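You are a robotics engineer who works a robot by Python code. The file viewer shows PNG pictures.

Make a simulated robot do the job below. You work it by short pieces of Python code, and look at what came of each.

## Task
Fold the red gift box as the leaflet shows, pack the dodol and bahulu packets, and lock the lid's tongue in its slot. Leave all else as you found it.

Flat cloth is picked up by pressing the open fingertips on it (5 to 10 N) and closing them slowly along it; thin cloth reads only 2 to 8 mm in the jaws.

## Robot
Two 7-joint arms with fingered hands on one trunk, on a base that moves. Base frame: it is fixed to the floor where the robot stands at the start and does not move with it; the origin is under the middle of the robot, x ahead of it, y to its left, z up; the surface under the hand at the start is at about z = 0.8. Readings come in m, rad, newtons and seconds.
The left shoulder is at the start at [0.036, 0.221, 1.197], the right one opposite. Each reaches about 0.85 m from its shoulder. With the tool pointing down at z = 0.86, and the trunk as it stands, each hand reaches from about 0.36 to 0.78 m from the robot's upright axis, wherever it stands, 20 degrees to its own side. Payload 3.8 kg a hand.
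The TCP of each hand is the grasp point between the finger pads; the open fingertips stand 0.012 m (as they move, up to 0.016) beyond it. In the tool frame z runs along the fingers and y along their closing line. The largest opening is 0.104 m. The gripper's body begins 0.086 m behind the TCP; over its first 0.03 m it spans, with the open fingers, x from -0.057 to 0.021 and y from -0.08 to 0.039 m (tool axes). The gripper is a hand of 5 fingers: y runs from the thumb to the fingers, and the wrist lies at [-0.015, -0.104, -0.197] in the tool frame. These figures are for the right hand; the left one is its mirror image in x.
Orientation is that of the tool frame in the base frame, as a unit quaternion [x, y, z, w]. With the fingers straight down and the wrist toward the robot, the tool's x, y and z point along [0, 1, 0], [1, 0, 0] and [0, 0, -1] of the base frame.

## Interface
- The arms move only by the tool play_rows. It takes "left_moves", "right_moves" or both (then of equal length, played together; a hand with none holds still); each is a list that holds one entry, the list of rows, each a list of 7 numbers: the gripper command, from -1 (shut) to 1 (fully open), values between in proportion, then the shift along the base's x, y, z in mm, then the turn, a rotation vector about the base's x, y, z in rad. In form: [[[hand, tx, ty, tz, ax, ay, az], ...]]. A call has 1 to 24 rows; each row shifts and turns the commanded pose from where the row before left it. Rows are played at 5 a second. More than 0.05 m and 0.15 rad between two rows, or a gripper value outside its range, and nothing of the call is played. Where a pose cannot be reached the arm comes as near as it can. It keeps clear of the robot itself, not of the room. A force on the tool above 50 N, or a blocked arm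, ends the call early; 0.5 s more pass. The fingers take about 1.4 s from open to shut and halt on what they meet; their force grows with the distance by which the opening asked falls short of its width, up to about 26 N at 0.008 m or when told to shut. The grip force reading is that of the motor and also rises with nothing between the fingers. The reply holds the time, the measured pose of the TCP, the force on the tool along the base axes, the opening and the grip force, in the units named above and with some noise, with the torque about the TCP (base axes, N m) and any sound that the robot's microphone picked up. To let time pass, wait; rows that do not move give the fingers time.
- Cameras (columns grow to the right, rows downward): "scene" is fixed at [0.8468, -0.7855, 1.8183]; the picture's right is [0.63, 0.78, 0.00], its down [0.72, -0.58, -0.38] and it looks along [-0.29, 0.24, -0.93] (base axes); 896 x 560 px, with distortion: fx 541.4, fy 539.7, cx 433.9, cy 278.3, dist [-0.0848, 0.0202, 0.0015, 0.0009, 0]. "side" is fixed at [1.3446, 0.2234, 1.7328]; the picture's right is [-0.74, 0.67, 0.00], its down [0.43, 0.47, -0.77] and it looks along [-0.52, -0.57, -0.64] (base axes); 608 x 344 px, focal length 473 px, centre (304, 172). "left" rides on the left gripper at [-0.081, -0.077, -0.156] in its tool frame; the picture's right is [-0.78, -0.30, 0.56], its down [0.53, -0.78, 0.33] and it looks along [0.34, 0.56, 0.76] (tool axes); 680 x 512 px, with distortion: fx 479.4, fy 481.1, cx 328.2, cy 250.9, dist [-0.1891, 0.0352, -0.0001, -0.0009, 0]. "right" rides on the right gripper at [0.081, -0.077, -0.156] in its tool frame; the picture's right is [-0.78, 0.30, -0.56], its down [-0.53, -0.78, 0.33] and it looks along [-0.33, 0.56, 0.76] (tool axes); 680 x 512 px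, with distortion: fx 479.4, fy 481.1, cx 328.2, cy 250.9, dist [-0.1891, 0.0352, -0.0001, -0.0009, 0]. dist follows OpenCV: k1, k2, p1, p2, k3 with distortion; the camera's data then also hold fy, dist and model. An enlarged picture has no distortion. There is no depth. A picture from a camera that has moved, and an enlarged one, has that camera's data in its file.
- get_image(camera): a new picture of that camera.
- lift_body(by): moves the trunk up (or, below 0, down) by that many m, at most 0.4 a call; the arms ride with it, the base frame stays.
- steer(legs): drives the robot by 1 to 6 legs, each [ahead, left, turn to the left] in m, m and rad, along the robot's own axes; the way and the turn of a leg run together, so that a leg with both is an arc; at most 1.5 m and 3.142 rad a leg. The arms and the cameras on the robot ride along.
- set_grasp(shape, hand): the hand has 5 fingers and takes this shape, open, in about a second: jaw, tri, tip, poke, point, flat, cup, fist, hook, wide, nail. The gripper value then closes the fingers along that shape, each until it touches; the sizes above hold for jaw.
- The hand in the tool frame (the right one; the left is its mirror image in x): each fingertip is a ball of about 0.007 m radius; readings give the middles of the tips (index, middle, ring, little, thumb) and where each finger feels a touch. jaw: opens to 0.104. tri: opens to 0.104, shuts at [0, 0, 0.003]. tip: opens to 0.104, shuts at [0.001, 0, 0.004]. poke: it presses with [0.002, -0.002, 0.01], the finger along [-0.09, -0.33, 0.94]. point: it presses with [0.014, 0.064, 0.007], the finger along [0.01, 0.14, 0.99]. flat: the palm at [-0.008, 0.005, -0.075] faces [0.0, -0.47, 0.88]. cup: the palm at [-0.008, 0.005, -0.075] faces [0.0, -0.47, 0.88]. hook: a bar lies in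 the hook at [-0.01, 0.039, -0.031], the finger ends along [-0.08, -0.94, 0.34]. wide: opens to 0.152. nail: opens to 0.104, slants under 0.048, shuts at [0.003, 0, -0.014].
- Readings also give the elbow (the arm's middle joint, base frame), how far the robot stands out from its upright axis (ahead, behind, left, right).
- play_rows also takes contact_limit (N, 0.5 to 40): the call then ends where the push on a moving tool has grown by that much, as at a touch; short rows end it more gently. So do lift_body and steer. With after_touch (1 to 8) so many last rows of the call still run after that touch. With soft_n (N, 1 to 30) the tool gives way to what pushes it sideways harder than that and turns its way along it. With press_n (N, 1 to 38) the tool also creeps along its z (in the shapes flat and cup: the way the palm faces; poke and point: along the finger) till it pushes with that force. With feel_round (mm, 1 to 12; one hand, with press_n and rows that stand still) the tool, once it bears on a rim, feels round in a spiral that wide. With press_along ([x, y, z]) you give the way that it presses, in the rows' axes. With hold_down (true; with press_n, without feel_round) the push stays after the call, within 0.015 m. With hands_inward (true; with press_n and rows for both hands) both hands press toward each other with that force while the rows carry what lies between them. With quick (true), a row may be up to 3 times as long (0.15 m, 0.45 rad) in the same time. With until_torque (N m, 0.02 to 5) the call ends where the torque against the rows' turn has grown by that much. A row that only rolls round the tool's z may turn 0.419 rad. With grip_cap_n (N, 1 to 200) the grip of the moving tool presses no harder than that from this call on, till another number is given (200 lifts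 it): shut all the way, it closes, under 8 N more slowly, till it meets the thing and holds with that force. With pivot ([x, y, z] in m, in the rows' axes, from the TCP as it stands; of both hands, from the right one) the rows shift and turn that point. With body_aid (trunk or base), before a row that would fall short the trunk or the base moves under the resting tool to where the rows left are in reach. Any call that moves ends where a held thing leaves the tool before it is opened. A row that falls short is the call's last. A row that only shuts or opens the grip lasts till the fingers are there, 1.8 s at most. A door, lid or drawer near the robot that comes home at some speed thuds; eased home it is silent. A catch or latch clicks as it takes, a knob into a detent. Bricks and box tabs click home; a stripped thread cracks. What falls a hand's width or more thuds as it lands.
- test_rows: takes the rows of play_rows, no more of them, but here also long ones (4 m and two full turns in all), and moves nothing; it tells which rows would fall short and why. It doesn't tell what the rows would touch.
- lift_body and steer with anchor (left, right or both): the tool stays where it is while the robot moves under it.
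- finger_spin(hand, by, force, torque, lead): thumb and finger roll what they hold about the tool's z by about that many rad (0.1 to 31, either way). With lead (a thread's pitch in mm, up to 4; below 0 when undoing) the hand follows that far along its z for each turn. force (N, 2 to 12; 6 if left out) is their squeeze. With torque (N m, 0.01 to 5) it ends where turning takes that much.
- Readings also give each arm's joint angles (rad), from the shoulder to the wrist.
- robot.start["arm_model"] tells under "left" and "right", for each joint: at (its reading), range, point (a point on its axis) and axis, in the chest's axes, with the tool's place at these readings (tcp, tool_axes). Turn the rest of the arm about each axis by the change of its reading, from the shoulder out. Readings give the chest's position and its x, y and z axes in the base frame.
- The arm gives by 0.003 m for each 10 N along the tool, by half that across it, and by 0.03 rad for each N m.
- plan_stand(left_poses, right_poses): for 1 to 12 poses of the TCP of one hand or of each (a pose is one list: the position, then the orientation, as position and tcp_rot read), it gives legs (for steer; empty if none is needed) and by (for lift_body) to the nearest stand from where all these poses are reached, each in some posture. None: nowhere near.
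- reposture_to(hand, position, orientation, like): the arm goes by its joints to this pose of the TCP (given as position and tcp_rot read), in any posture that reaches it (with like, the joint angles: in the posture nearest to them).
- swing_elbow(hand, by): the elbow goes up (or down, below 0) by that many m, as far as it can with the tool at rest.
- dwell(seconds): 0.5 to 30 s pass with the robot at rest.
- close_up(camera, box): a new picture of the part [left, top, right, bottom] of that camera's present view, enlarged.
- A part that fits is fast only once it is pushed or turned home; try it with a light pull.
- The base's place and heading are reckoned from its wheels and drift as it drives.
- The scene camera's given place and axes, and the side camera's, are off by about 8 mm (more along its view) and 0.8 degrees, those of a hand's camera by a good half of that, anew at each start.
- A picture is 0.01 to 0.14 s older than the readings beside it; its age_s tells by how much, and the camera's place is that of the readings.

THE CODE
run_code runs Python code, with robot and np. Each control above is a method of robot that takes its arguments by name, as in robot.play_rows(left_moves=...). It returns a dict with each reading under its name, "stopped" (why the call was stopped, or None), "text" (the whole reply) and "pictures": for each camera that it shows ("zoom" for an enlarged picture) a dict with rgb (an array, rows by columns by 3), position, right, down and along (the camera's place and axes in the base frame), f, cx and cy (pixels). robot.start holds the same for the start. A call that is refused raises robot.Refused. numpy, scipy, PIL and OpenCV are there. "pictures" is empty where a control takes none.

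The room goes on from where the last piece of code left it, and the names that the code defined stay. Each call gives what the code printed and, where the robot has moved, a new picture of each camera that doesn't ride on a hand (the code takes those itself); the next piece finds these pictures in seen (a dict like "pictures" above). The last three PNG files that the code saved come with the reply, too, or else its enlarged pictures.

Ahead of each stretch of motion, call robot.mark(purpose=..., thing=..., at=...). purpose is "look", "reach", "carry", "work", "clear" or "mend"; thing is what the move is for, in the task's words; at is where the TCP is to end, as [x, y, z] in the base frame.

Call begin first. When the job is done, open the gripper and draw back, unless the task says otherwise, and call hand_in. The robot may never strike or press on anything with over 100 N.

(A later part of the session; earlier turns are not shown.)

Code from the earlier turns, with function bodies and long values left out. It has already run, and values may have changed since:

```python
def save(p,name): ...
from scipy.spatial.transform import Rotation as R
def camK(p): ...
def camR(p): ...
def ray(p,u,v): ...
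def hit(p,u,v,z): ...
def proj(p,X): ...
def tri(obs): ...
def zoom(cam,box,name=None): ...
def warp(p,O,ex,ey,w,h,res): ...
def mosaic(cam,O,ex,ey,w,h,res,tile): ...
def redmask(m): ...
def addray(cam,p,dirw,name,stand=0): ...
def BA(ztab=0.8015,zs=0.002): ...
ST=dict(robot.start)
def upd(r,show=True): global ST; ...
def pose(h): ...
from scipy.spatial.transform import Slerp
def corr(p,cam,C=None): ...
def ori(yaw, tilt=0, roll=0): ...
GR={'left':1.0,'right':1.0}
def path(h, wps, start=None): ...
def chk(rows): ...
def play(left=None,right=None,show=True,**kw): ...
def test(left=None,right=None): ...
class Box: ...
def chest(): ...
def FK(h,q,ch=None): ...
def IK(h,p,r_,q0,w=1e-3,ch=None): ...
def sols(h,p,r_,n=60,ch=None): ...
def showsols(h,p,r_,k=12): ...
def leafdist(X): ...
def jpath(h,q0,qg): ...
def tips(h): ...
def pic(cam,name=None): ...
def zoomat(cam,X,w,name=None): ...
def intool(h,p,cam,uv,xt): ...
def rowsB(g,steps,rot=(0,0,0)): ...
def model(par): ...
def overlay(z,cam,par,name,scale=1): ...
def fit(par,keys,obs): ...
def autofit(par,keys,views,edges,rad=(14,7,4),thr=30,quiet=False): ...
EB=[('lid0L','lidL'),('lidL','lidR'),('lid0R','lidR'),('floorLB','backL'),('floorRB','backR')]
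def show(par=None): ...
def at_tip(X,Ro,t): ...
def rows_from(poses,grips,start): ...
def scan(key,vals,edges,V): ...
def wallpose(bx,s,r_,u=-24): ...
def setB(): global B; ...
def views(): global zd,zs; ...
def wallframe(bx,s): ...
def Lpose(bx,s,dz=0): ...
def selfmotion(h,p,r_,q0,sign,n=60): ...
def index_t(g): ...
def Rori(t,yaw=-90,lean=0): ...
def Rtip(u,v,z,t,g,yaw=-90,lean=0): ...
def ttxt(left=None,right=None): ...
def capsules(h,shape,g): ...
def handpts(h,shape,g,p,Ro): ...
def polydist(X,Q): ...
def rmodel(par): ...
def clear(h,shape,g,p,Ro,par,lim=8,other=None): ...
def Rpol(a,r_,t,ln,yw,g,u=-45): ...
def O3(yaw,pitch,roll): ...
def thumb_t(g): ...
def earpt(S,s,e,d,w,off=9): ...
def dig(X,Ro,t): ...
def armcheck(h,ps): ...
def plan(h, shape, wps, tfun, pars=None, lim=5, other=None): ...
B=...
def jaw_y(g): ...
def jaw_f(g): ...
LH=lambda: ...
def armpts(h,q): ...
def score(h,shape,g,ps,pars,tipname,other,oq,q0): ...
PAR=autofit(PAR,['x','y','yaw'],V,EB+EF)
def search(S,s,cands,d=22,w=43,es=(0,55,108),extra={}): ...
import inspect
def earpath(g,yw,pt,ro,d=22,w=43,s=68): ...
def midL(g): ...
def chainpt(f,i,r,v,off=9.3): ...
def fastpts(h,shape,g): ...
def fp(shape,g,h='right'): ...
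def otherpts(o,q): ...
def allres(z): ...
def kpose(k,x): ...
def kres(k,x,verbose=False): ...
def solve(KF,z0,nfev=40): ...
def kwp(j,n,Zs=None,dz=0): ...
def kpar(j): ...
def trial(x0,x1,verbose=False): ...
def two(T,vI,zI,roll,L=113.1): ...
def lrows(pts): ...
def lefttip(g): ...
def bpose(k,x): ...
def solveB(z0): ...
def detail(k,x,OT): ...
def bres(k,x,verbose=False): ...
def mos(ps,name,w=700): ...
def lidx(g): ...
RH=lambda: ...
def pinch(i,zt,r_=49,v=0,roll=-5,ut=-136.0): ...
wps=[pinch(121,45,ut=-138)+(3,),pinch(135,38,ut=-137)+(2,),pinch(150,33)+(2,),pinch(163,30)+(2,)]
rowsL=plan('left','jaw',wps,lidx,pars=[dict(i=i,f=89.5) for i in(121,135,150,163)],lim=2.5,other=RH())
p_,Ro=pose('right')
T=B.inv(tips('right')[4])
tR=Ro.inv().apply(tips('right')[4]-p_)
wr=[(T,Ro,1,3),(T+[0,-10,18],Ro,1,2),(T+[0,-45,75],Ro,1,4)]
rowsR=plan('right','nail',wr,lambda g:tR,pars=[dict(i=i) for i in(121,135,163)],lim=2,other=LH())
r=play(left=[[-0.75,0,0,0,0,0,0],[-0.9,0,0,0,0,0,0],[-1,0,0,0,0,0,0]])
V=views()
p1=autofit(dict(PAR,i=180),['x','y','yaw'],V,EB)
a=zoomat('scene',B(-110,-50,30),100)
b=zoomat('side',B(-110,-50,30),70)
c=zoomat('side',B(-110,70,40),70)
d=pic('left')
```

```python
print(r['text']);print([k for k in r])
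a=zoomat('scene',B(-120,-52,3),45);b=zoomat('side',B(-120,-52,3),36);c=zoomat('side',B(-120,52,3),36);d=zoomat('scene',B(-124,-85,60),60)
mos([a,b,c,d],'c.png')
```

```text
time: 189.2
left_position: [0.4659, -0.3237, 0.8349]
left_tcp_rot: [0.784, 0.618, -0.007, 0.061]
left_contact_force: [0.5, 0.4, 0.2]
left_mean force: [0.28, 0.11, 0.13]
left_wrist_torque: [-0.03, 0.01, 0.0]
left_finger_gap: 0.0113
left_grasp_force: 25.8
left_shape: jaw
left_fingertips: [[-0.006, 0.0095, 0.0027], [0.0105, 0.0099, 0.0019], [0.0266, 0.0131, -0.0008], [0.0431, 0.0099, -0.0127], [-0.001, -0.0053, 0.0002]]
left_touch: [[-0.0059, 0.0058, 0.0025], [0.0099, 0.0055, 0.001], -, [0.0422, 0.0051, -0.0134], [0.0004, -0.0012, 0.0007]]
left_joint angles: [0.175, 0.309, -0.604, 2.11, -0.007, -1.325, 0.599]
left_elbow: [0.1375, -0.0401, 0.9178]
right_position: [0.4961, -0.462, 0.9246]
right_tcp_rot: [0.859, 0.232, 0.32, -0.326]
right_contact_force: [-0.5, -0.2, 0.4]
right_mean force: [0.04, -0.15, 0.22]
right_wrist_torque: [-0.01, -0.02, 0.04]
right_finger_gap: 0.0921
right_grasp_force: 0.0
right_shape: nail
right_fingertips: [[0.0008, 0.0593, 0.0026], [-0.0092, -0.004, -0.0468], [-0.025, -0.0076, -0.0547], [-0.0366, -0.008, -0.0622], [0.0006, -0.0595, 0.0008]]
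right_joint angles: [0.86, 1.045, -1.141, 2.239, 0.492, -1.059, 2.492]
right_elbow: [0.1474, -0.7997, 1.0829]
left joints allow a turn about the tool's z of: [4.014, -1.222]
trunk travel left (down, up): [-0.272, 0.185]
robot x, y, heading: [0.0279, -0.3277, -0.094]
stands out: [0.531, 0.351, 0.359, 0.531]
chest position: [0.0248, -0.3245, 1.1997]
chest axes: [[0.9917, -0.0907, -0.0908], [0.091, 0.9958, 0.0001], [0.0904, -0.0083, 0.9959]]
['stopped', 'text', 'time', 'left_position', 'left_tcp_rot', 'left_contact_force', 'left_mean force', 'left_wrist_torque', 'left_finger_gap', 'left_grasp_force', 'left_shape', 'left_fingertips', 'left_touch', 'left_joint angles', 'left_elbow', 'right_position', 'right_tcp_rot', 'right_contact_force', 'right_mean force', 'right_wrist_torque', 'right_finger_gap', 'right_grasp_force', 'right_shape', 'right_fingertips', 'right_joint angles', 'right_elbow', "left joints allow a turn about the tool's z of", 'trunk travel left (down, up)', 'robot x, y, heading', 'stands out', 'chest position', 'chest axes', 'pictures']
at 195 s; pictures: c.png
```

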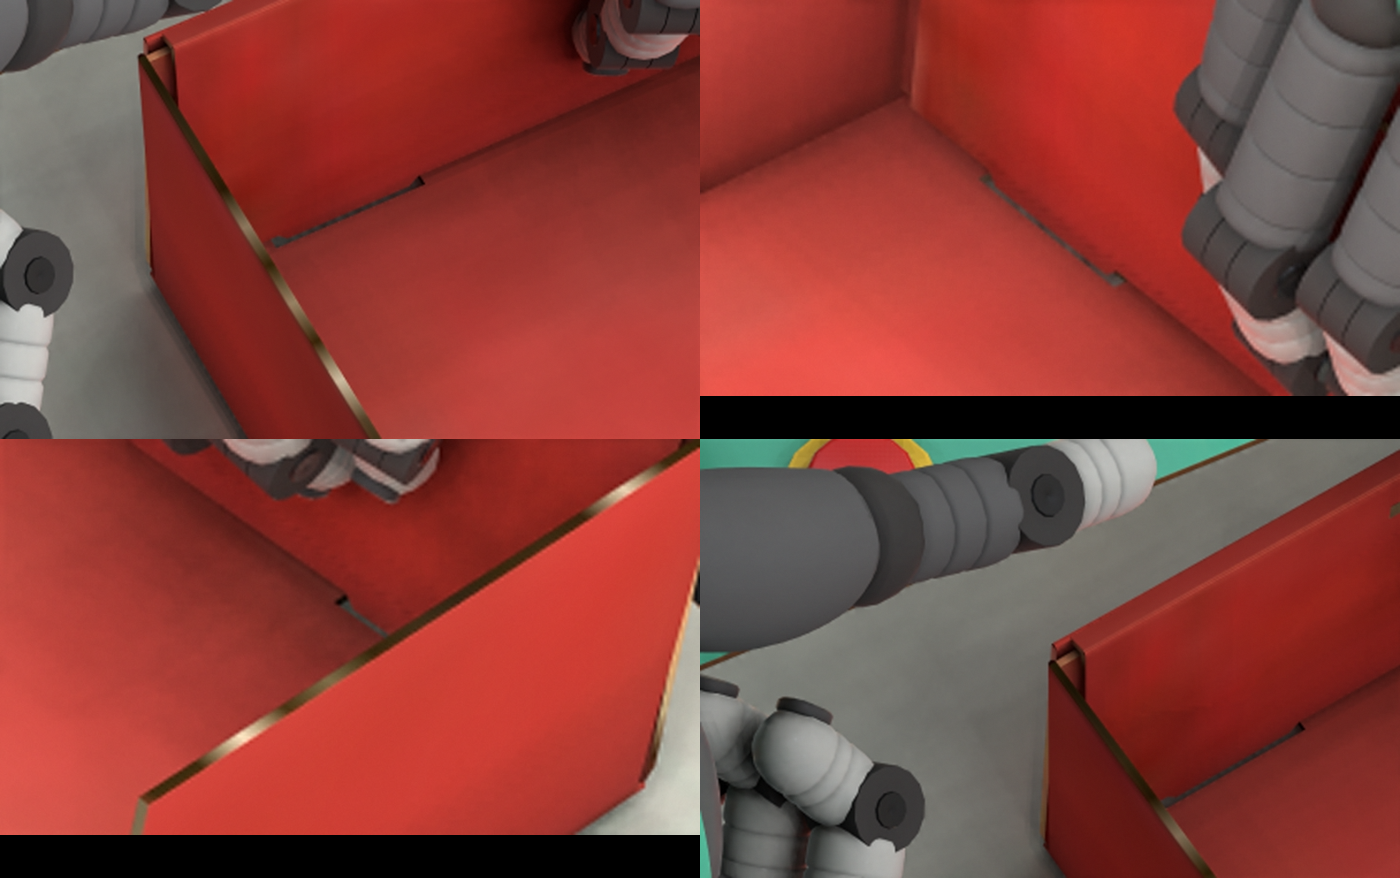

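```python
def OW(yaw,pitch=0,roll=0): return O3(yaw-B.yaw,pitch,roll)
off=np.array([-0.0033,-0.0024,0])
PB=np.array([0.840,-0.669,0.813])+off;PD=np.array([0.909,-0.295,0.813])+off
def PS(p,Ro): return [float(a) for a in p]+[float(a) for a in Ro.as_quat()]
def ps_(**k):
    r=robot.plan_stand(**k);return r['text'][:260] if isinstance(r,dict) else r
for nm,h,p,Ro in (('bahulu R short','right',PB,OW(-47)),('bahulu R short p8','right',PB+[0,0,.004],OW(-47,8)),('bahulu R long','right',PB,OW(43)),('dodol L short','left',PD,OW(-47)),('dodol R long','right',PD,OW(43)),('dodol L long','left',PD,OW(43)),('dodol L short roll','left',PD,OW(-47,0,15)),('bahulu R long roll','right',PB,OW(43,0,-15))):
    print(nm,'|',ps_(**{h+'_poses':[PS(p,Ro)]}))
print(ps_(left_poses=[PS(PD,OW(-47)),PS(B(-55,0,40),O3(0,0,0))],right_poses=[PS(PB,OW(-47)),PS(B(-55,0,15),O3(0,0,0))]))
print(ps_(right_poses=[PS(PB,OW(43)),PS(PD,OW(43)),PS(B(-90,0,15),O3(90,0,0))]))
```

```text
bahulu R short | legs: [[0.15, 0.0, 0.0]]
by: -0.2
bahulu R short p8 | legs: [[0.15, 0.0, 0.0]]
by: -0.2
bahulu R long | legs: [[0.225, -0.075, 0.0]]
by: -0.1
dodol L short | legs: [[0.15, 0.0, 0.0], [0.0, 0.0, -0.262]]
by: -0.2
dodol R long | legs: [[0.15, 0.15, 0.0], [0.0, 0.0, 0.262]]
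by: -0.2
dodol L long | legs: [[0.15, 0.0, 0.0], [0.0, 0.0, -0.262]]
by: -0.2
dodol L short roll | legs: [[0.225, 0.0, 0.0]]
by: -0.1
bahulu R long roll | legs: [[0.15, 0.0, 0.0]]
by: -0.2
legs: None
by: None
legs: [[0.15, -0.3, 0.0], [0.0, 0.0, 1.047]]
by: -0.1
at 197 s; pictures: scene, side
```

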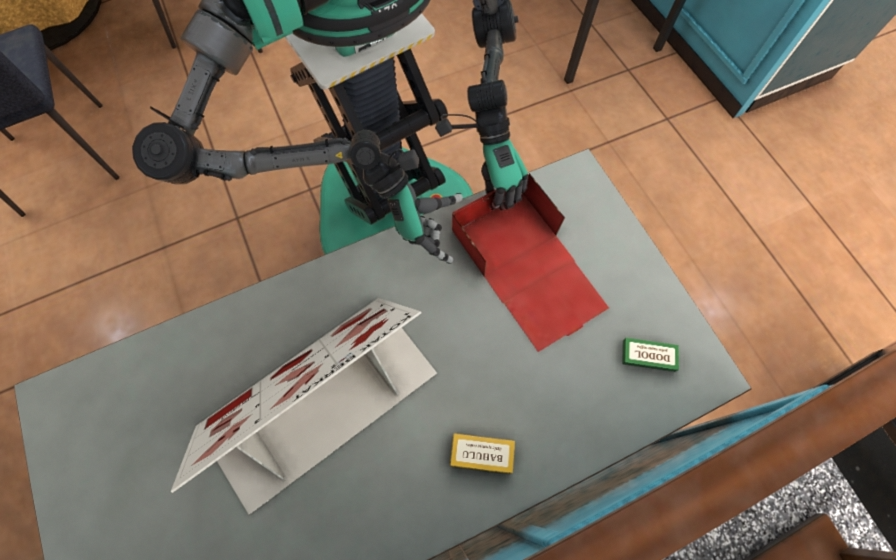

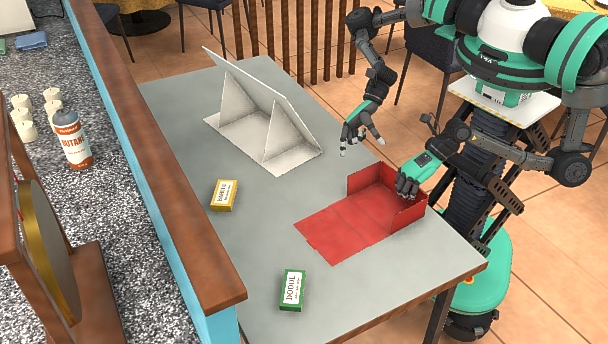

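```python
def longrows(h,p,Ro,via=None):
    p0,r0=pose(h);mid=(p0+p)/2+[0,0,0.08]
    return path(h,[(mid,Slerp([0,1],R.concatenate([r0,Ro]))(0.5),GR[h],4),(p,Ro,GR[h],4)])
BASE=np.array([0.0279,-0.3277,0]);HD=-0.094
def shifted(p,Ro,ah,lf=0,tn=0):
    c=BASE+R.from_euler('z',HD).apply([ah,lf,0]);Rz=R.from_euler('z',-tn);return BASE+Rz.apply(p-c),Rz*Ro
def need(h,p,Ro,tn=0,lf=0):
    lo,hi=0.0,0.26
    for _ in range(5):
        m=(lo+hi)/2;t=ttxt(**{h:longrows(h,*shifted(p,Ro,m,lf,tn))})
        if 'every row' in t: hi=m
        else: lo=m
    return round(hi,3)
for nm,h,p,Ro in (('bahulu R',"right",PB,OW(-47)),('bahulu R p6 r-10',"right",PB,OW(-47,6,-10)),('dodol L','left',PD,OW(-47)),('dodol L p5 r15','left',PD,OW(-47,5,15))):
    print(nm,need(h,p,Ro))
for ah in (0.06,0.1):
    print(ah,robot.test_rows(right_moves=[longrows('right',*shifted(PB,OW(-47),ah))])['text'].split('\n')[0][:330])
    print(ah,robot.test_rows(left_moves=[longrows('left',*shifted(PD,OW(-47),ah))])['text'].split('\n')[0][:330])
for d in (0.04,0.08,0.12):
    print('box nearer by',d,ttxt(left=path('left',[(shifted(pose('left')[0],pose('left')[1],d)[0],None,-1,3)])))
V=views();p1=autofit(dict(PAR,yaw=-9.3,y=-0.350),['x','y','yaw'],V,EB)
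```

```text
bahulu R 0.122
bahulu R p6 r-10 0.138
dodol L 0.171
dodol L p5 r15 0.13
0.06 right hand would fall short: row 8 (row 8: the arm is stretched; short by 0.068 m and 0.105 rad; the last pose is in reach with the trunk moved by -0.2 m; with body_aid the robot looks for a place from which the rows are in reach)
0.06 left hand would fall short: row 7, 8 (row 7: the arm is stretched; short by 0.047 m and 0.052 rad; the last pose is in reach with the trunk moved by -0.25 m; with body_aid the robot looks for a place from which the rows are in reach)
0.1 right hand would fall short: row 8 (row 8: the arm is stretched; short by 0.022 m and 0.035 rad; the last pose is in reach with the trunk moved by -0.15 m; with body_aid the robot looks for a place from which the rows are in reach)
0.1 left hand would fall short: row 7, 8 (row 7: the arm is stretched; short by 0.013 m and 0.017 rad; the last pose is in reach with the trunk moved by -0.25 m; with body_aid the robot looks for a place from which the rows are in reach)
box nearer by 0.04 every row is in reach
box nearer by 0.08 every row is in reach
box nearer by 0.12 every row is in reach
{'x': 0.5926, 'y': -0.3465, 'yaw': -8.1, 'sL': 88.0, 'sR': 86.9, 'eL': 90.0, 'eR': 90.0, 'f': 90.0, 'i': 180.0} n 118 med 0.32
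at 201 s; pictures: scene, side, 557_zoom.png, 559_zoom.png
```

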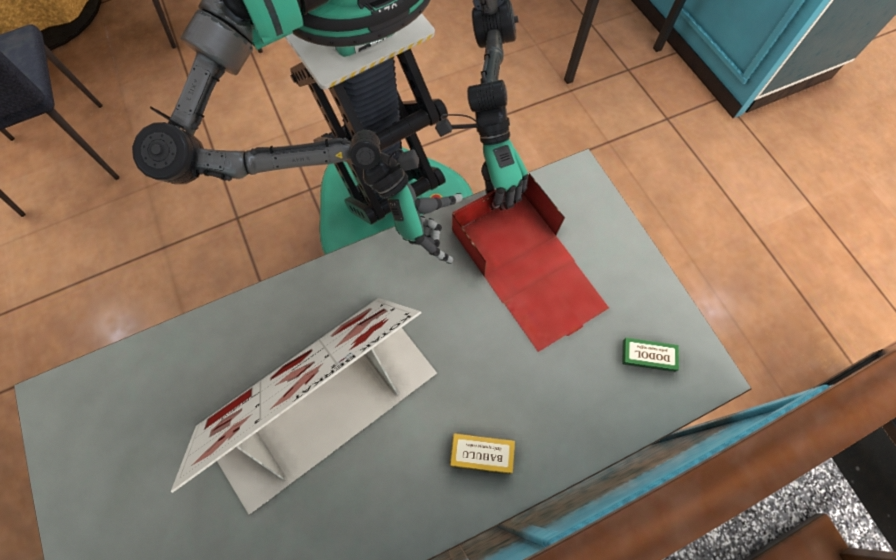

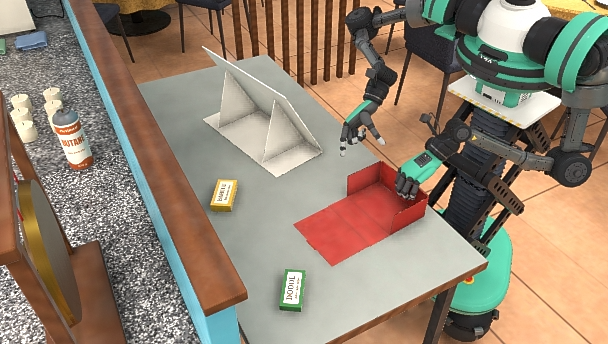

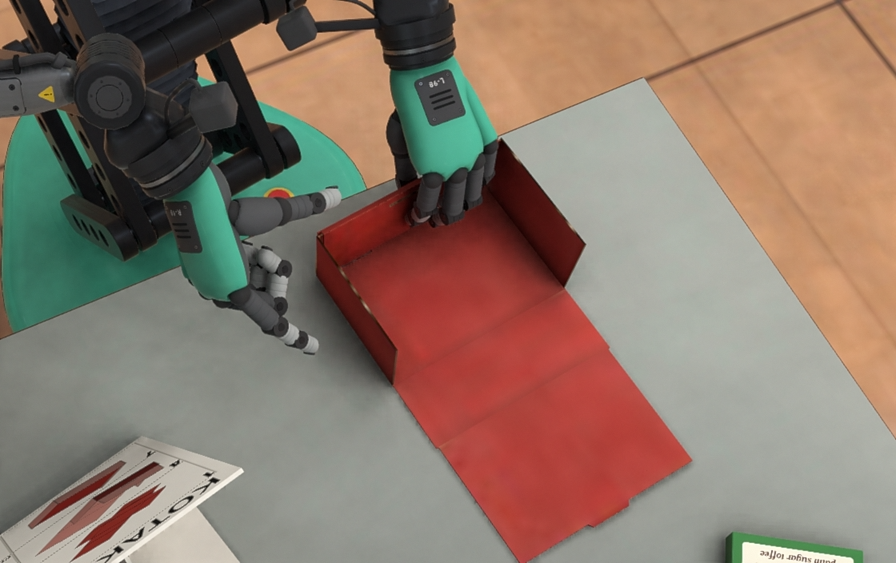

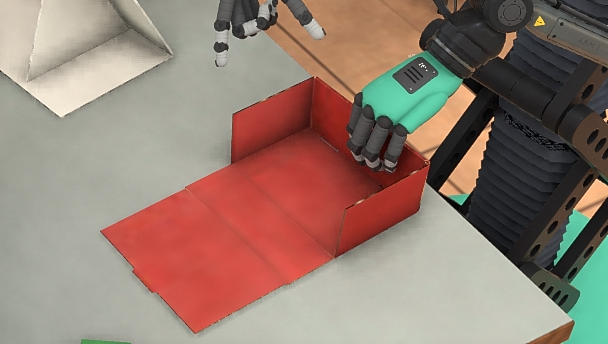

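```python
PAR.update({k:p1[k] for k in('x','y','yaw')});setB()
za=zoom('scene',[290,20,520,260],'a.png');zb=zoom('side',[400,60,608,344],'b.png')
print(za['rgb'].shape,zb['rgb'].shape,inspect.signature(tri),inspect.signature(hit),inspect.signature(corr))
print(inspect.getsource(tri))
```

```text
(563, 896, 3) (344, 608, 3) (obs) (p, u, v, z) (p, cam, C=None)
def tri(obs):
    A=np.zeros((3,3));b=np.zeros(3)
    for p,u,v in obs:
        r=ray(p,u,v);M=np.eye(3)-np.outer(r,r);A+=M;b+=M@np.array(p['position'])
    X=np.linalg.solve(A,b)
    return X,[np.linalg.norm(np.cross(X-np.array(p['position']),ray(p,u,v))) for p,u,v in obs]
at 204 s; pictures: a.png, b.png
```

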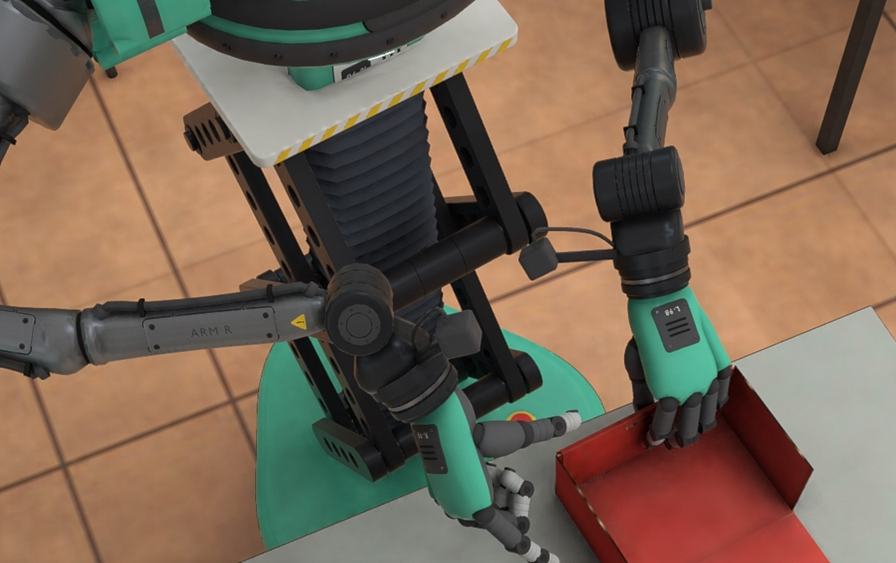

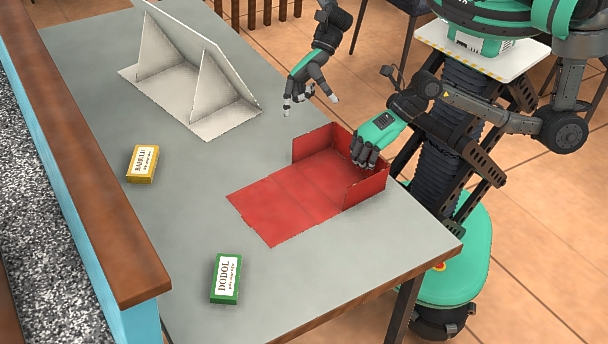

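```python
ca,cb=corr(za,'scene'),corr(zb,'side')
def rel(X): return R.from_euler('z',-HD).apply(X-BASE).round(3)
for nm,a,b in (('plate FL',(518,42),(505,83)),('plate FR',(265,166),(415,33)),('knee L',(540,208),(464,146)),('estop',(522,418),(440,266))):
    X,e=tri([(ca,*a),(cb,*b)]);print(nm,X.round(3),'rel',rel(X),np.round(e,3))
print('table corner',hit(cb,463,243,0.8).round(3),rel(hit(cb,463,243,0.8)))
for z in (0.72,0.74): print('leg top',rel(hit(cb,415,280,z)))
ps_=pic('side');print('leg',[rel(hit(corr(ps_,'side'),u,v,z)) for u,v,z in((448,300,0.70),(438,340,0.5))])
for u,v,z in ((605,415,0.3),(570,365,0.3),(500,325,0.3),(258,450,0.3),(262,530,0.3)): print('base rim',rel(hit(ca,u,v,z)))
for u,v,z in ((490,250,0.3),(478,293,0.3),(440,308,0.3),(418,300,0.3)): print('base rim side',rel(hit(cb,u,v,z)))
print('edge at robot axis',rel(np.array([0.4933+(-0.365+0.0393)*0.248,-0.365,0.8])),rel(np.array([0.4933+(-0.52+0.0393)*0.248,-0.52,0.8])))
```

```text
plate FL [ 0.112 -0.189  0.949] rel [0.071 0.146 0.949] [0.001 0.001]
plate FR [ 0.089 -0.463  0.958] rel [ 0.073 -0.129  0.958] [0.004 0.004]
knee L [ 0.175 -0.208  0.779] rel [0.135 0.133 0.779] [0.005 0.005]
estop [ 0.118 -0.183  0.26 ] rel [0.076 0.153 0.26 ] [0.003 0.003]
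table corner [ 0.485 -0.036  0.8  ] [0.428 0.333 0.8  ]
leg top [0.521 0.305 0.72 ]
leg top [0.536 0.312 0.74 ]
leg [array([0.529, 0.314, 0.7  ]), array([0.516, 0.317, 0.5  ])]
base rim [0.155 0.243 0.3  ]
base rim [0.057 0.249 0.3  ]
base rim [-0.058  0.202  0.3  ]
base rim [-0.07 -0.2   0.3 ]
base rim [ 0.043 -0.257  0.3  ]
base rim side [-0.063  0.222  0.3  ]
base rim side [0.103 0.295 0.3  ]
base rim side [0.233 0.26  0.3  ]
base rim side [0.262 0.205 0.3  ]
edge at robot axis [ 0.386 -0.001  0.8  ] [ 0.363 -0.159  0.8  ]
at 206 s; pictures: none, as the robot has not moved
```

```python
za=zoom('scene',[350,270,470,400],'a.png');zb=zoom('side',[230,80,340,185],'b.png')
pts=FK('right',ST['right_joint angles'])[2];print(np.round(pts,3),[round(np.linalg.norm(pts[i+1]-pts[i]),3) for i in range(len(pts)-1)])
```

```text
[[ 0.05  -0.479  1.196]
 [ 0.044 -0.548  1.196]
 [ 0.068 -0.626  1.165]
 [ 0.149 -0.798  1.083]
 [ 0.227 -0.722  1.07 ]
 [ 0.344 -0.533  1.072]
 [ 0.382 -0.524  1.033]] [np.float64(0.069), np.float64(0.088), np.float64(0.207), np.float64(0.109), np.float64(0.223), np.float64(0.055)]
at 208 s; pictures: a.png, b.png
```

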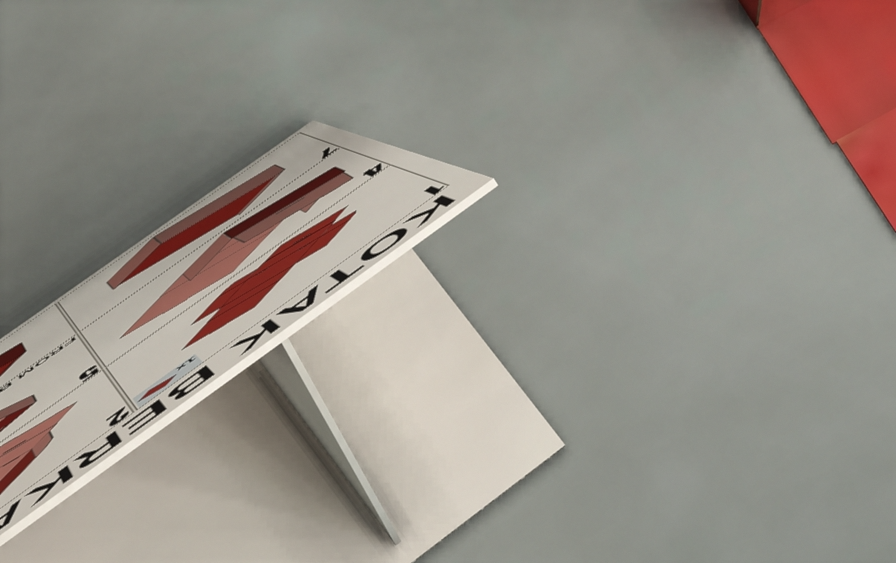

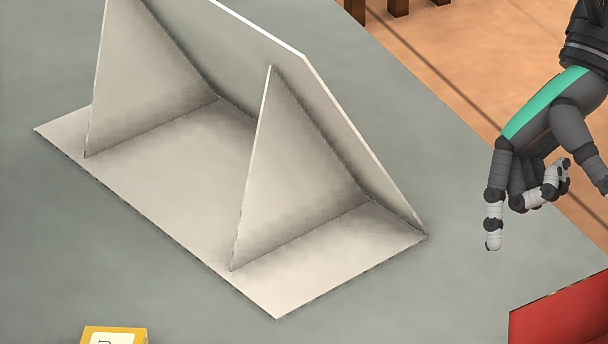

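```python
ca,cb=corr(za,'scene'),corr(zb,'side')
LT,e=tri([(ca,496,181),(cb,306,56)]);print('top',LT.round(3),np.round(e,4))
LB,e=tri([(ca,313,121),(cb,426,234)]);print('bottom',LB.round(3),np.round(e,4))
X,e=tri([(ca,564,445),(cb,277,318)]);print('plate',X.round(3),np.round(e,4))
X2=hit(ca,0,545,LT[2]);dirL=(X2-LT)/np.linalg.norm(X2-LT);print('dir',dirL.round(3))
LEAF=np.array([LB,LT,LT+0.55*dirL,LB+0.55*dirL])+off
def leafdist(X): return polydist(np.atleast_2d(X),LEAF)
ch0=chest()
def chest_at(ah,lf,tn):
    c=BASE+R.from_euler('z',HD).apply([ah,lf,0]);Rz=R.from_euler('z',tn);return c+Rz.apply(ch0[0]-BASE),Rz.as_matrix()@ch0[1]
def armleaf(q,ch=None):
    pts=FK('right',q,ch)[2];A=pts[3]+np.linspace(0,1,16)[:,None]*(pts[5]-pts[3]);ra=np.concatenate([[48,45,40],np.full(10,32),[38,42,42]])
    return round(float((leafdist(A)*1000-ra).min())),pts[3].round(3),pts[5].round(3)
def simarm(h,ch,p,Ro,q0=None):
    q=np.array(ST[h+'_joint angles'] if q0 is None else q0);p0,r0=FK(h,q,ch)[:2];sl=Slerp([0,1],R.concatenate([r0,Ro]))
    for t in np.linspace(0,1,15)[1:]: q,e=IK(h,p0+(p-p0)*t+[0,0,0.1*np.sin(np.pi*t)],sl(t),q,ch=ch)
    return q,e
ax43=np.array([np.cos(np.radians(43)),np.sin(np.radians(43)),0])
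for st in ((0.155,0,-0.087),(0.155,0.06,-0.12),(0.165,0.08,-0.15),(0.17,0.11,-0.2)):
    ch=chest_at(*st);bp=BASE+R.from_euler('z',HD).apply([st[0],st[1],0]);print('stand',st,bp.round(3))
    for pt,ro in ((0,0),(7,0),(7,-10)):
        q,e=simarm('right',ch,PB+0.01*ax43,OW(-47,pt,ro));print('   R',pt,ro,round(e,3),armleaf(q,ch),q.round(2))
    q,e=simarm('left',ch,PD-0.01*ax43*-1,OW(-47,4,8));print('   L',round(e,3),q.round(2))
```

```text
top [ 0.63  -0.636  1.066] [0.0011 0.0011]
bottom [ 0.483 -0.634  0.807] [0.0014 0.0014]
plate [ 0.672 -0.638  0.805] [0.0006 0.0006]
dir [-0.013 -1.     0.   ]
stand (0.155, 0, -0.087) [ 0.182 -0.342  0.   ]
   R 0 0 0.0 (-8, array([ 0.447, -0.634,  1.099]), array([ 0.762, -0.598,  1.01 ])) [ 1.31  0.18 -1.41  0.55  0.67 -1.05  1.27]
   R 7 0 0.0 (-6, array([ 0.438, -0.651,  1.09 ]), array([ 0.746, -0.581,  0.996])) [ 1.28  0.24 -1.46  0.72  0.51 -1.08  1.45]
   R 7 -10 0.002 (47, array([ 0.457, -0.561,  1.102]), array([ 0.769, -0.558,  0.996])) [ 1.32 -0.08 -1.49  0.19  0.57 -1.03  1.24]
   L 0.0 [ 1.01  0.2  -0.47  0.68  0.79 -0.85 -0.68]
stand (0.155, 0.06, -0.12) [ 0.188 -0.283  0.   ]
   R 0 0 0.0 (20, array([ 0.447, -0.573,  1.104]), array([ 0.762, -0.598,  1.01 ])) [ 1.32  0.14 -1.38  0.36  0.73 -0.93  1.1 ]
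   R 7 0 0.0 (15, array([ 0.432, -0.606,  1.092]), array([ 0.746, -0.581,  0.996])) [ 1.28  0.26 -1.43  0.63  0.54 -0.97  1.34]
   R 7 -10 0.007 (72, array([ 0.456, -0.508,  1.103]), array([ 0.763, -0.557,  0.996])) [ 1.33 -0.08 -1.53  0.06  0.66 -0.91  1.12]
   L 0.0 [ 1.01  0.15 -0.51  0.7   0.7  -0.83 -0.54]
stand (0.165, 0.08, -0.15) [ 0.2   -0.264  0.   ]
   R 0 0 0.0 (21, array([ 0.447, -0.57 ,  1.102]), array([ 0.762, -0.598,  1.01 ])) [ 1.31  0.17 -1.38  0.41  0.73 -0.92  1.09]
   R 7 0 0.0 (18, array([ 0.431, -0.599,  1.092]), array([ 0.746, -0.581,  0.996])) [ 1.28  0.28 -1.43  0.66  0.54 -0.96  1.32]
   R 7 -10 0.003 (63, array([ 0.457, -0.527,  1.101]), array([ 0.767, -0.558,  0.996])) [ 1.32  0.02 -1.49  0.25  0.59 -0.96  1.16]
   L 0.0 [ 0.94  0.18 -0.51  0.84  0.64 -0.87 -0.43]
stand (0.17, 0.11, -0.2) [ 0.207 -0.234  0.   ]
   R 0 0 0.007 (48, array([ 0.455, -0.505,  1.111]), array([ 0.755, -0.597,  1.009])) [ 1.35 -0.   -1.45  0.08  0.91 -0.79  0.89]
   R 7 0 0.0 (33, array([ 0.432, -0.562,  1.094]), array([ 0.746, -0.581,  0.996])) [ 1.29  0.21 -1.42  0.52  0.58 -0.88  1.22]
   R 7 -10 0.015 (80, array([ 0.455, -0.487,  1.101]), array([ 0.759, -0.556,  0.995])) [ 1.34 -0.06 -1.67  0.09  0.8  -0.86  1.07]
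   L 0.0 [ 0.9   0.2  -0.51  0.92  0.58 -0.89 -0.34]
at 208 s; pictures: none, as the robot has not moved
```

```python
pl,Rl=pose('left');loc=B.inv(pl);y0=B.yaw
PARn=dict(PAR,x=0.648,y=-0.376,yaw=-14.0);Bn=Box((PARn['x']+off[0],PARn['y']+off[1]),PARn['yaw'],B(0,0,0)[2])
tgt=Bn(*loc)+[0,0,0.0005];Rn=R.from_euler('z',Bn.yaw-y0,degrees=True)*Rl
print(pl,tgt,[model(PARn)[0][k].round(3) for k in('lidL','lidR','tongueL')])
rows=path('left',[(tgt,Rn,-1,6)]);print(chk(rows),ttxt(left=rows))
robot.mark(purpose='carry',thing='gift box',at=list(tgt))
r=play(left=rows)
robot.mark(purpose='clear',thing='front wall of the gift box',at=list(tgt))
r=play(left=[[-0.8,0,0,0,0,0,0],[-0.55,0,0,0,0,0,0]])
print(ST['left_fingertips'])
PAR.update(PARn);setB();V=views();p1=autofit(PAR,['x','y','yaw'],V,EB);PAR.update({k:p1[k] for k in('x','y','yaw')});setB();show()
a=zoomat('scene',B(-120,-52,3),45);b=zoomat('side',B(-120,-52,3),36);c=zoomat('side',B(-110,20,40),70);d=zoomat('scene',B(-110,0,40),110)
mos([a,b,c,d],'c.png')
```

```text
[ 0.4659 -0.3237  0.8349] [ 0.52456536 -0.34060306  0.8354    ] [array([ 0.85 , -0.336,  0.803]), array([ 0.808, -0.506,  0.803]), array([ 0.837, -0.405,  0.803])]
(6, np.float64(10.2), np.float64(0.017)) every row is in reach
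t 211.7 stopped None
  left [0.5256, -0.3397, 0.8356] F [0.2, -0.5, -0.6] T [0.03, 0.04, -0.03] gap 0.0032 gf 26.0 q [0.356, 0.257, -0.583, 1.888, 0.15, -1.258, 0.461] elb [0.1886, -0.06, 0.9273]
  right [0.4964, -0.4621, 0.9244] F [-0.1, 0.1, -0.8] T [-0.02, 0.0, 0.01] gap 0.0921 gf 0.1 q [0.86, 1.045, -1.141, 2.239, 0.49, -1.059, 2.492] elb [0.1474, -0.7997, 1.0829]
  > left_touch: [[-0.0047, 0.0039, 0.003], [0.0098, 0.0013, 0.0022], [0.0274, 0.0013, -0.0021], -, [0.0003, -0.0035, 0.0036]]
  > left joints allow a turn about the tool's z of: [3.491, -1.047]
t 213.3 stopped None
  left [0.5251, -0.3395, 0.8358] F [-0.3, 0.4, 0.3] T [0.03, -0.01, 0.0] gap 0.0233 gf 0.1 q [0.354, 0.258, -0.583, 1.89, 0.147, -1.257, 0.464] elb [0.1868, -0.0576, 0.9267]
  right [0.4962, -0.462, 0.9245] F [1.2, -0.5, -0.4] T [0.01, 0.0, -0.02] gap 0.0921 gf 0.0 q [0.86, 1.045, -1.141, 2.238, 0.49, -1.059, 2.492] elb [0.1474, -0.7997, 1.0829]
  > left_mean force: [0.05, -0.06, -0.18]
  > right_mean force: [0.03, -0.02, 0.11]
  > left joints allow a turn about the tool's z of: [3.491, -1.047]
[[-0.0062, 0.0183, 0.0034], [0.0113, 0.0177, 0.0028], [0.0274, 0.0191, -0.0002], [0.0417, 0.0211, -0.0121], [0.0002, -0.0197, 0.0031]]
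{'x': 0.647, 'y': -0.3756, 'yaw': -14.2, 'sL': 88.0, 'sR': 86.9, 'eL': 90.0, 'eR': 90.0, 'f': 90.0, 'i': 180.0} n 113 med 0.28
at 216 s; pictures: scene, side, a.png, b.png, c.png
```

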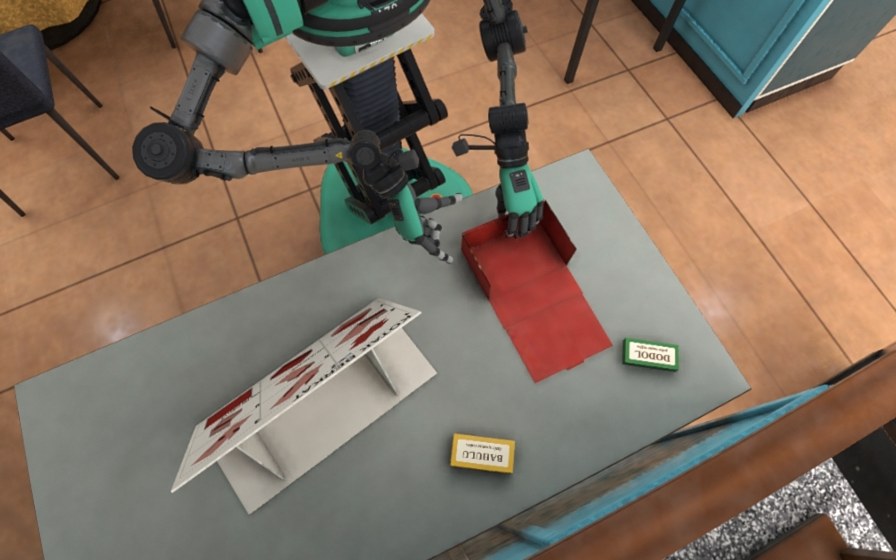

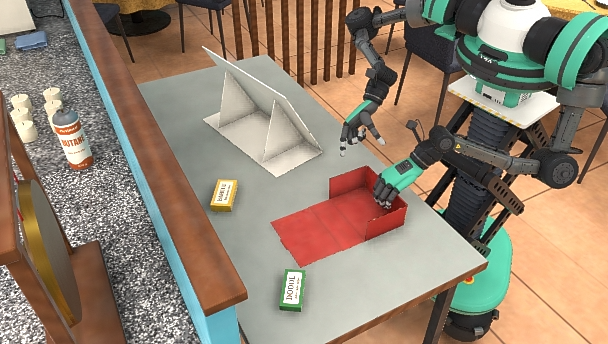

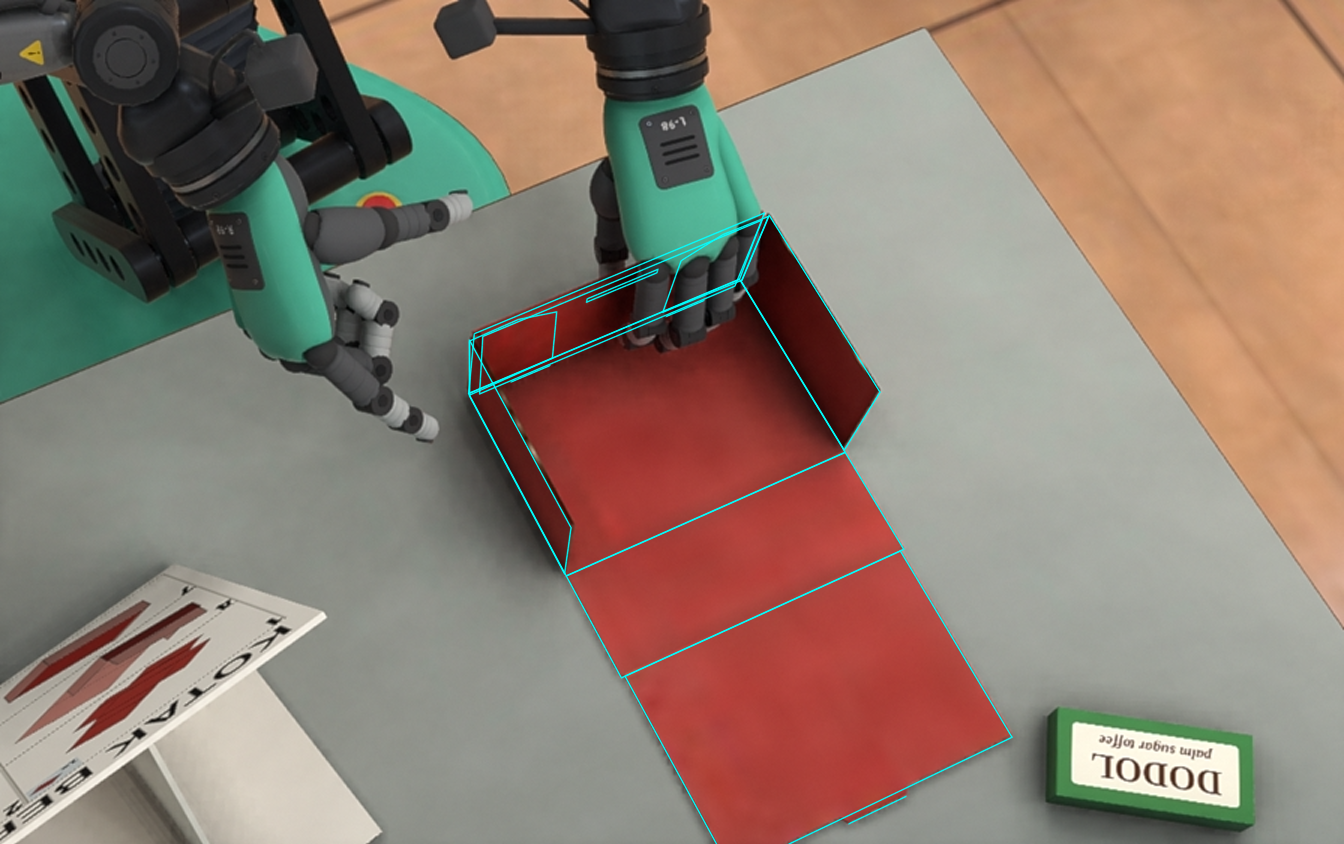

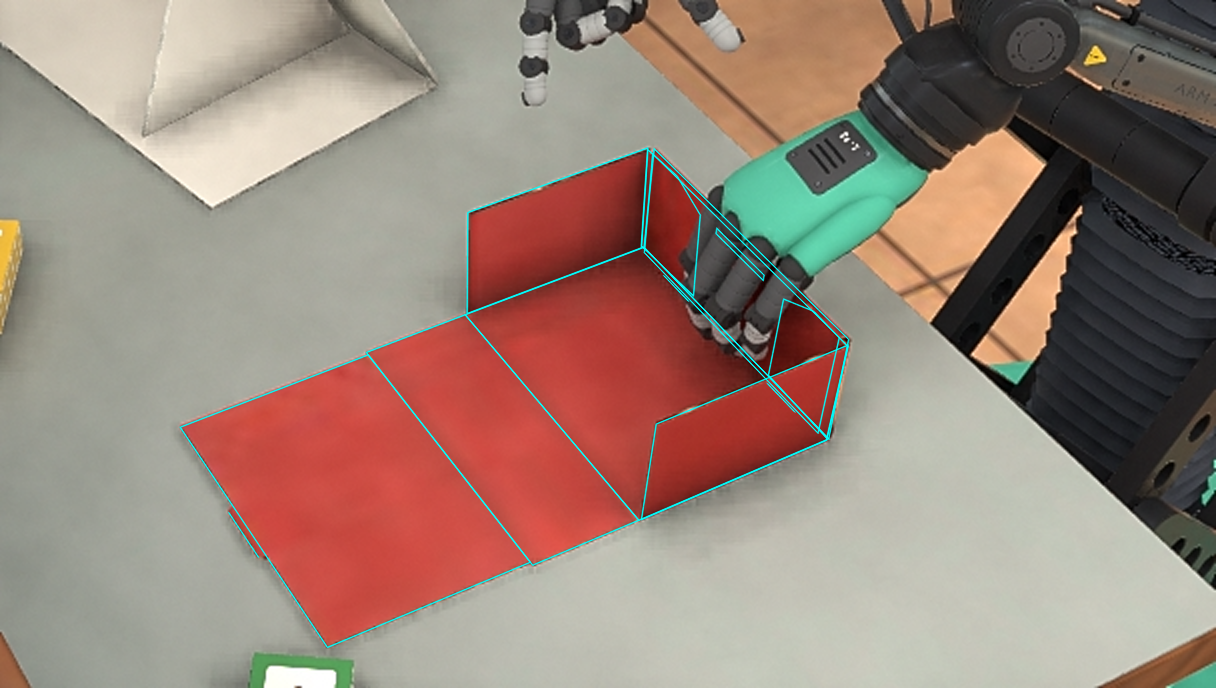

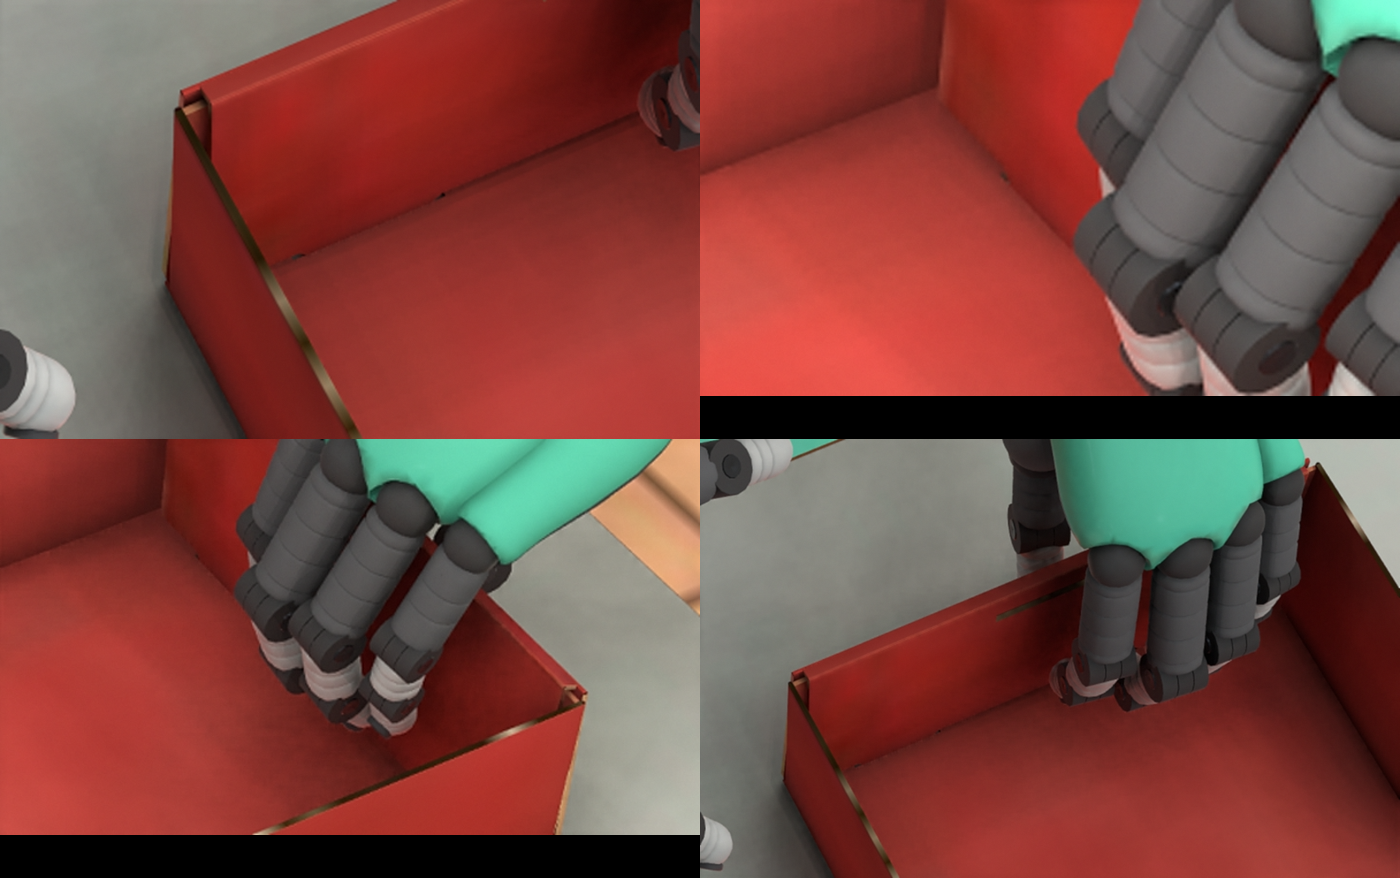

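```python
STAND=(0.16,0.06,-0.13)
for pt,ro in ((0,0),(0,4),(2,4),(4,8)):
    print('L',pt,ro,ttxt(left=longrows('left',*shifted(PD-0.004*ax43,OW(-47,pt,ro),*STAND)))[:110])
for pt,ro in ((0,0),(4,0),(7,0)):
    print('R',pt,ro,ttxt(right=longrows('right',*shifted(PB+0.006*ax43,OW(-47,pt,ro),*STAND)))[:110])
for h in ('left','right'):
    print(h,'place',ttxt(**{h:longrows(h,*shifted(B(-50,0,14),O3(0,3,0),*STAND))})[:150])
print('pinch R',ttxt(right=longrows('right',*shifted(B(-125,0,40),O3(0,0,0),*STAND)))[:150])
print('pinch L',ttxt(left=longrows('left',*shifted(B(-125,0,40),O3(0,0,0),*STAND)))[:150])
```

```text
L 0 0 every row is in reach
L 0 4 every row is in reach
L 2 4 every row is in reach
L 4 8 every row is in reach
R 0 0 every row is in reach
R 4 0 every row is in reach
R 7 0 every row is in reach
left place every row is in reach
right place every row is in reach
pinch R every row is in reach
pinch L every row is in reach
at 219 s; pictures: scene, side
```

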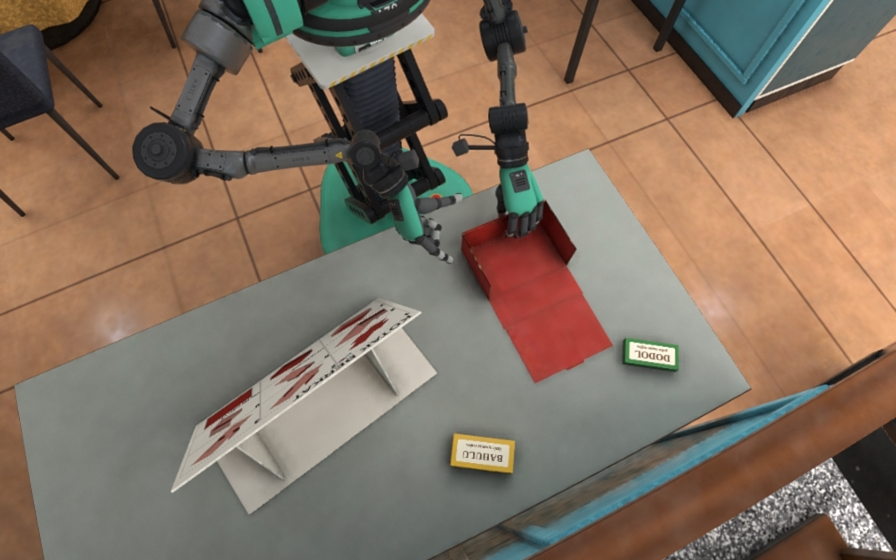

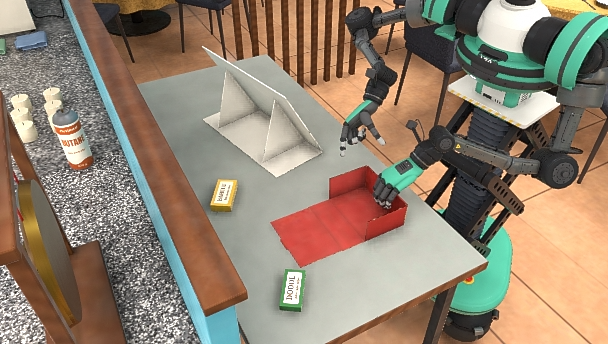

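```python
def planT(h,shape,wps,lim=10,other=None,par=None,quiet=False):
    rows=path(h,wps);p,r_=pose(h)
    for k,row in enumerate(rows):
        p=p+np.array(row[1:4])/1000;r_=R.from_rotvec(row[4:])*r_
        s=clear(h,shape,row[0],p,r_,par or PAR,lim,other)
        if s and not quiet: print(' row',k+1,s)
    print(h,chk(rows),ttxt(**{h:rows[:24]}));return rows
pl,Rl=pose('left');prr,Rr=pose('right')
GL=(PD-0.004*ax43,OW(-47,0,2));GRt=(PB+0.006*ax43,OW(-47,6,0))
hl=shifted(GL[0]+[-0.04,0.02,0.10],GL[1],*STAND);hr=shifted(GRt[0]+[-0.10,0.135,0.11],GRt[1],*STAND)
print(hl[0],hr[0])
rowsL=planT('left','jaw',[(pl+[0,0,0.040],Rl,-0.5,2),(pl+[0.012,0.004,0.078],Rl,-0.3,2),(hl[0],hl[1],0.45,7)])
rowsR=planT('right','jaw',[(hr[0],hr[1],0.55,11)],lim=15)
print(clear('right','jaw',1,prr,Rr,PAR,25))
```

```text
[ 0.69182607 -0.23802104  0.913     ] [ 0.60385755 -0.50384786  0.923     ]
 row 1 thb0-front:9 idx0-inner:9
 row 2 idx0-inner:10
left (11, np.float64(39.7), np.float64(0.055)) every row is in reach
right (11, np.float64(10.5), np.float64(0.095)) every row is in reach
at 221 s; pictures: scene, side
```

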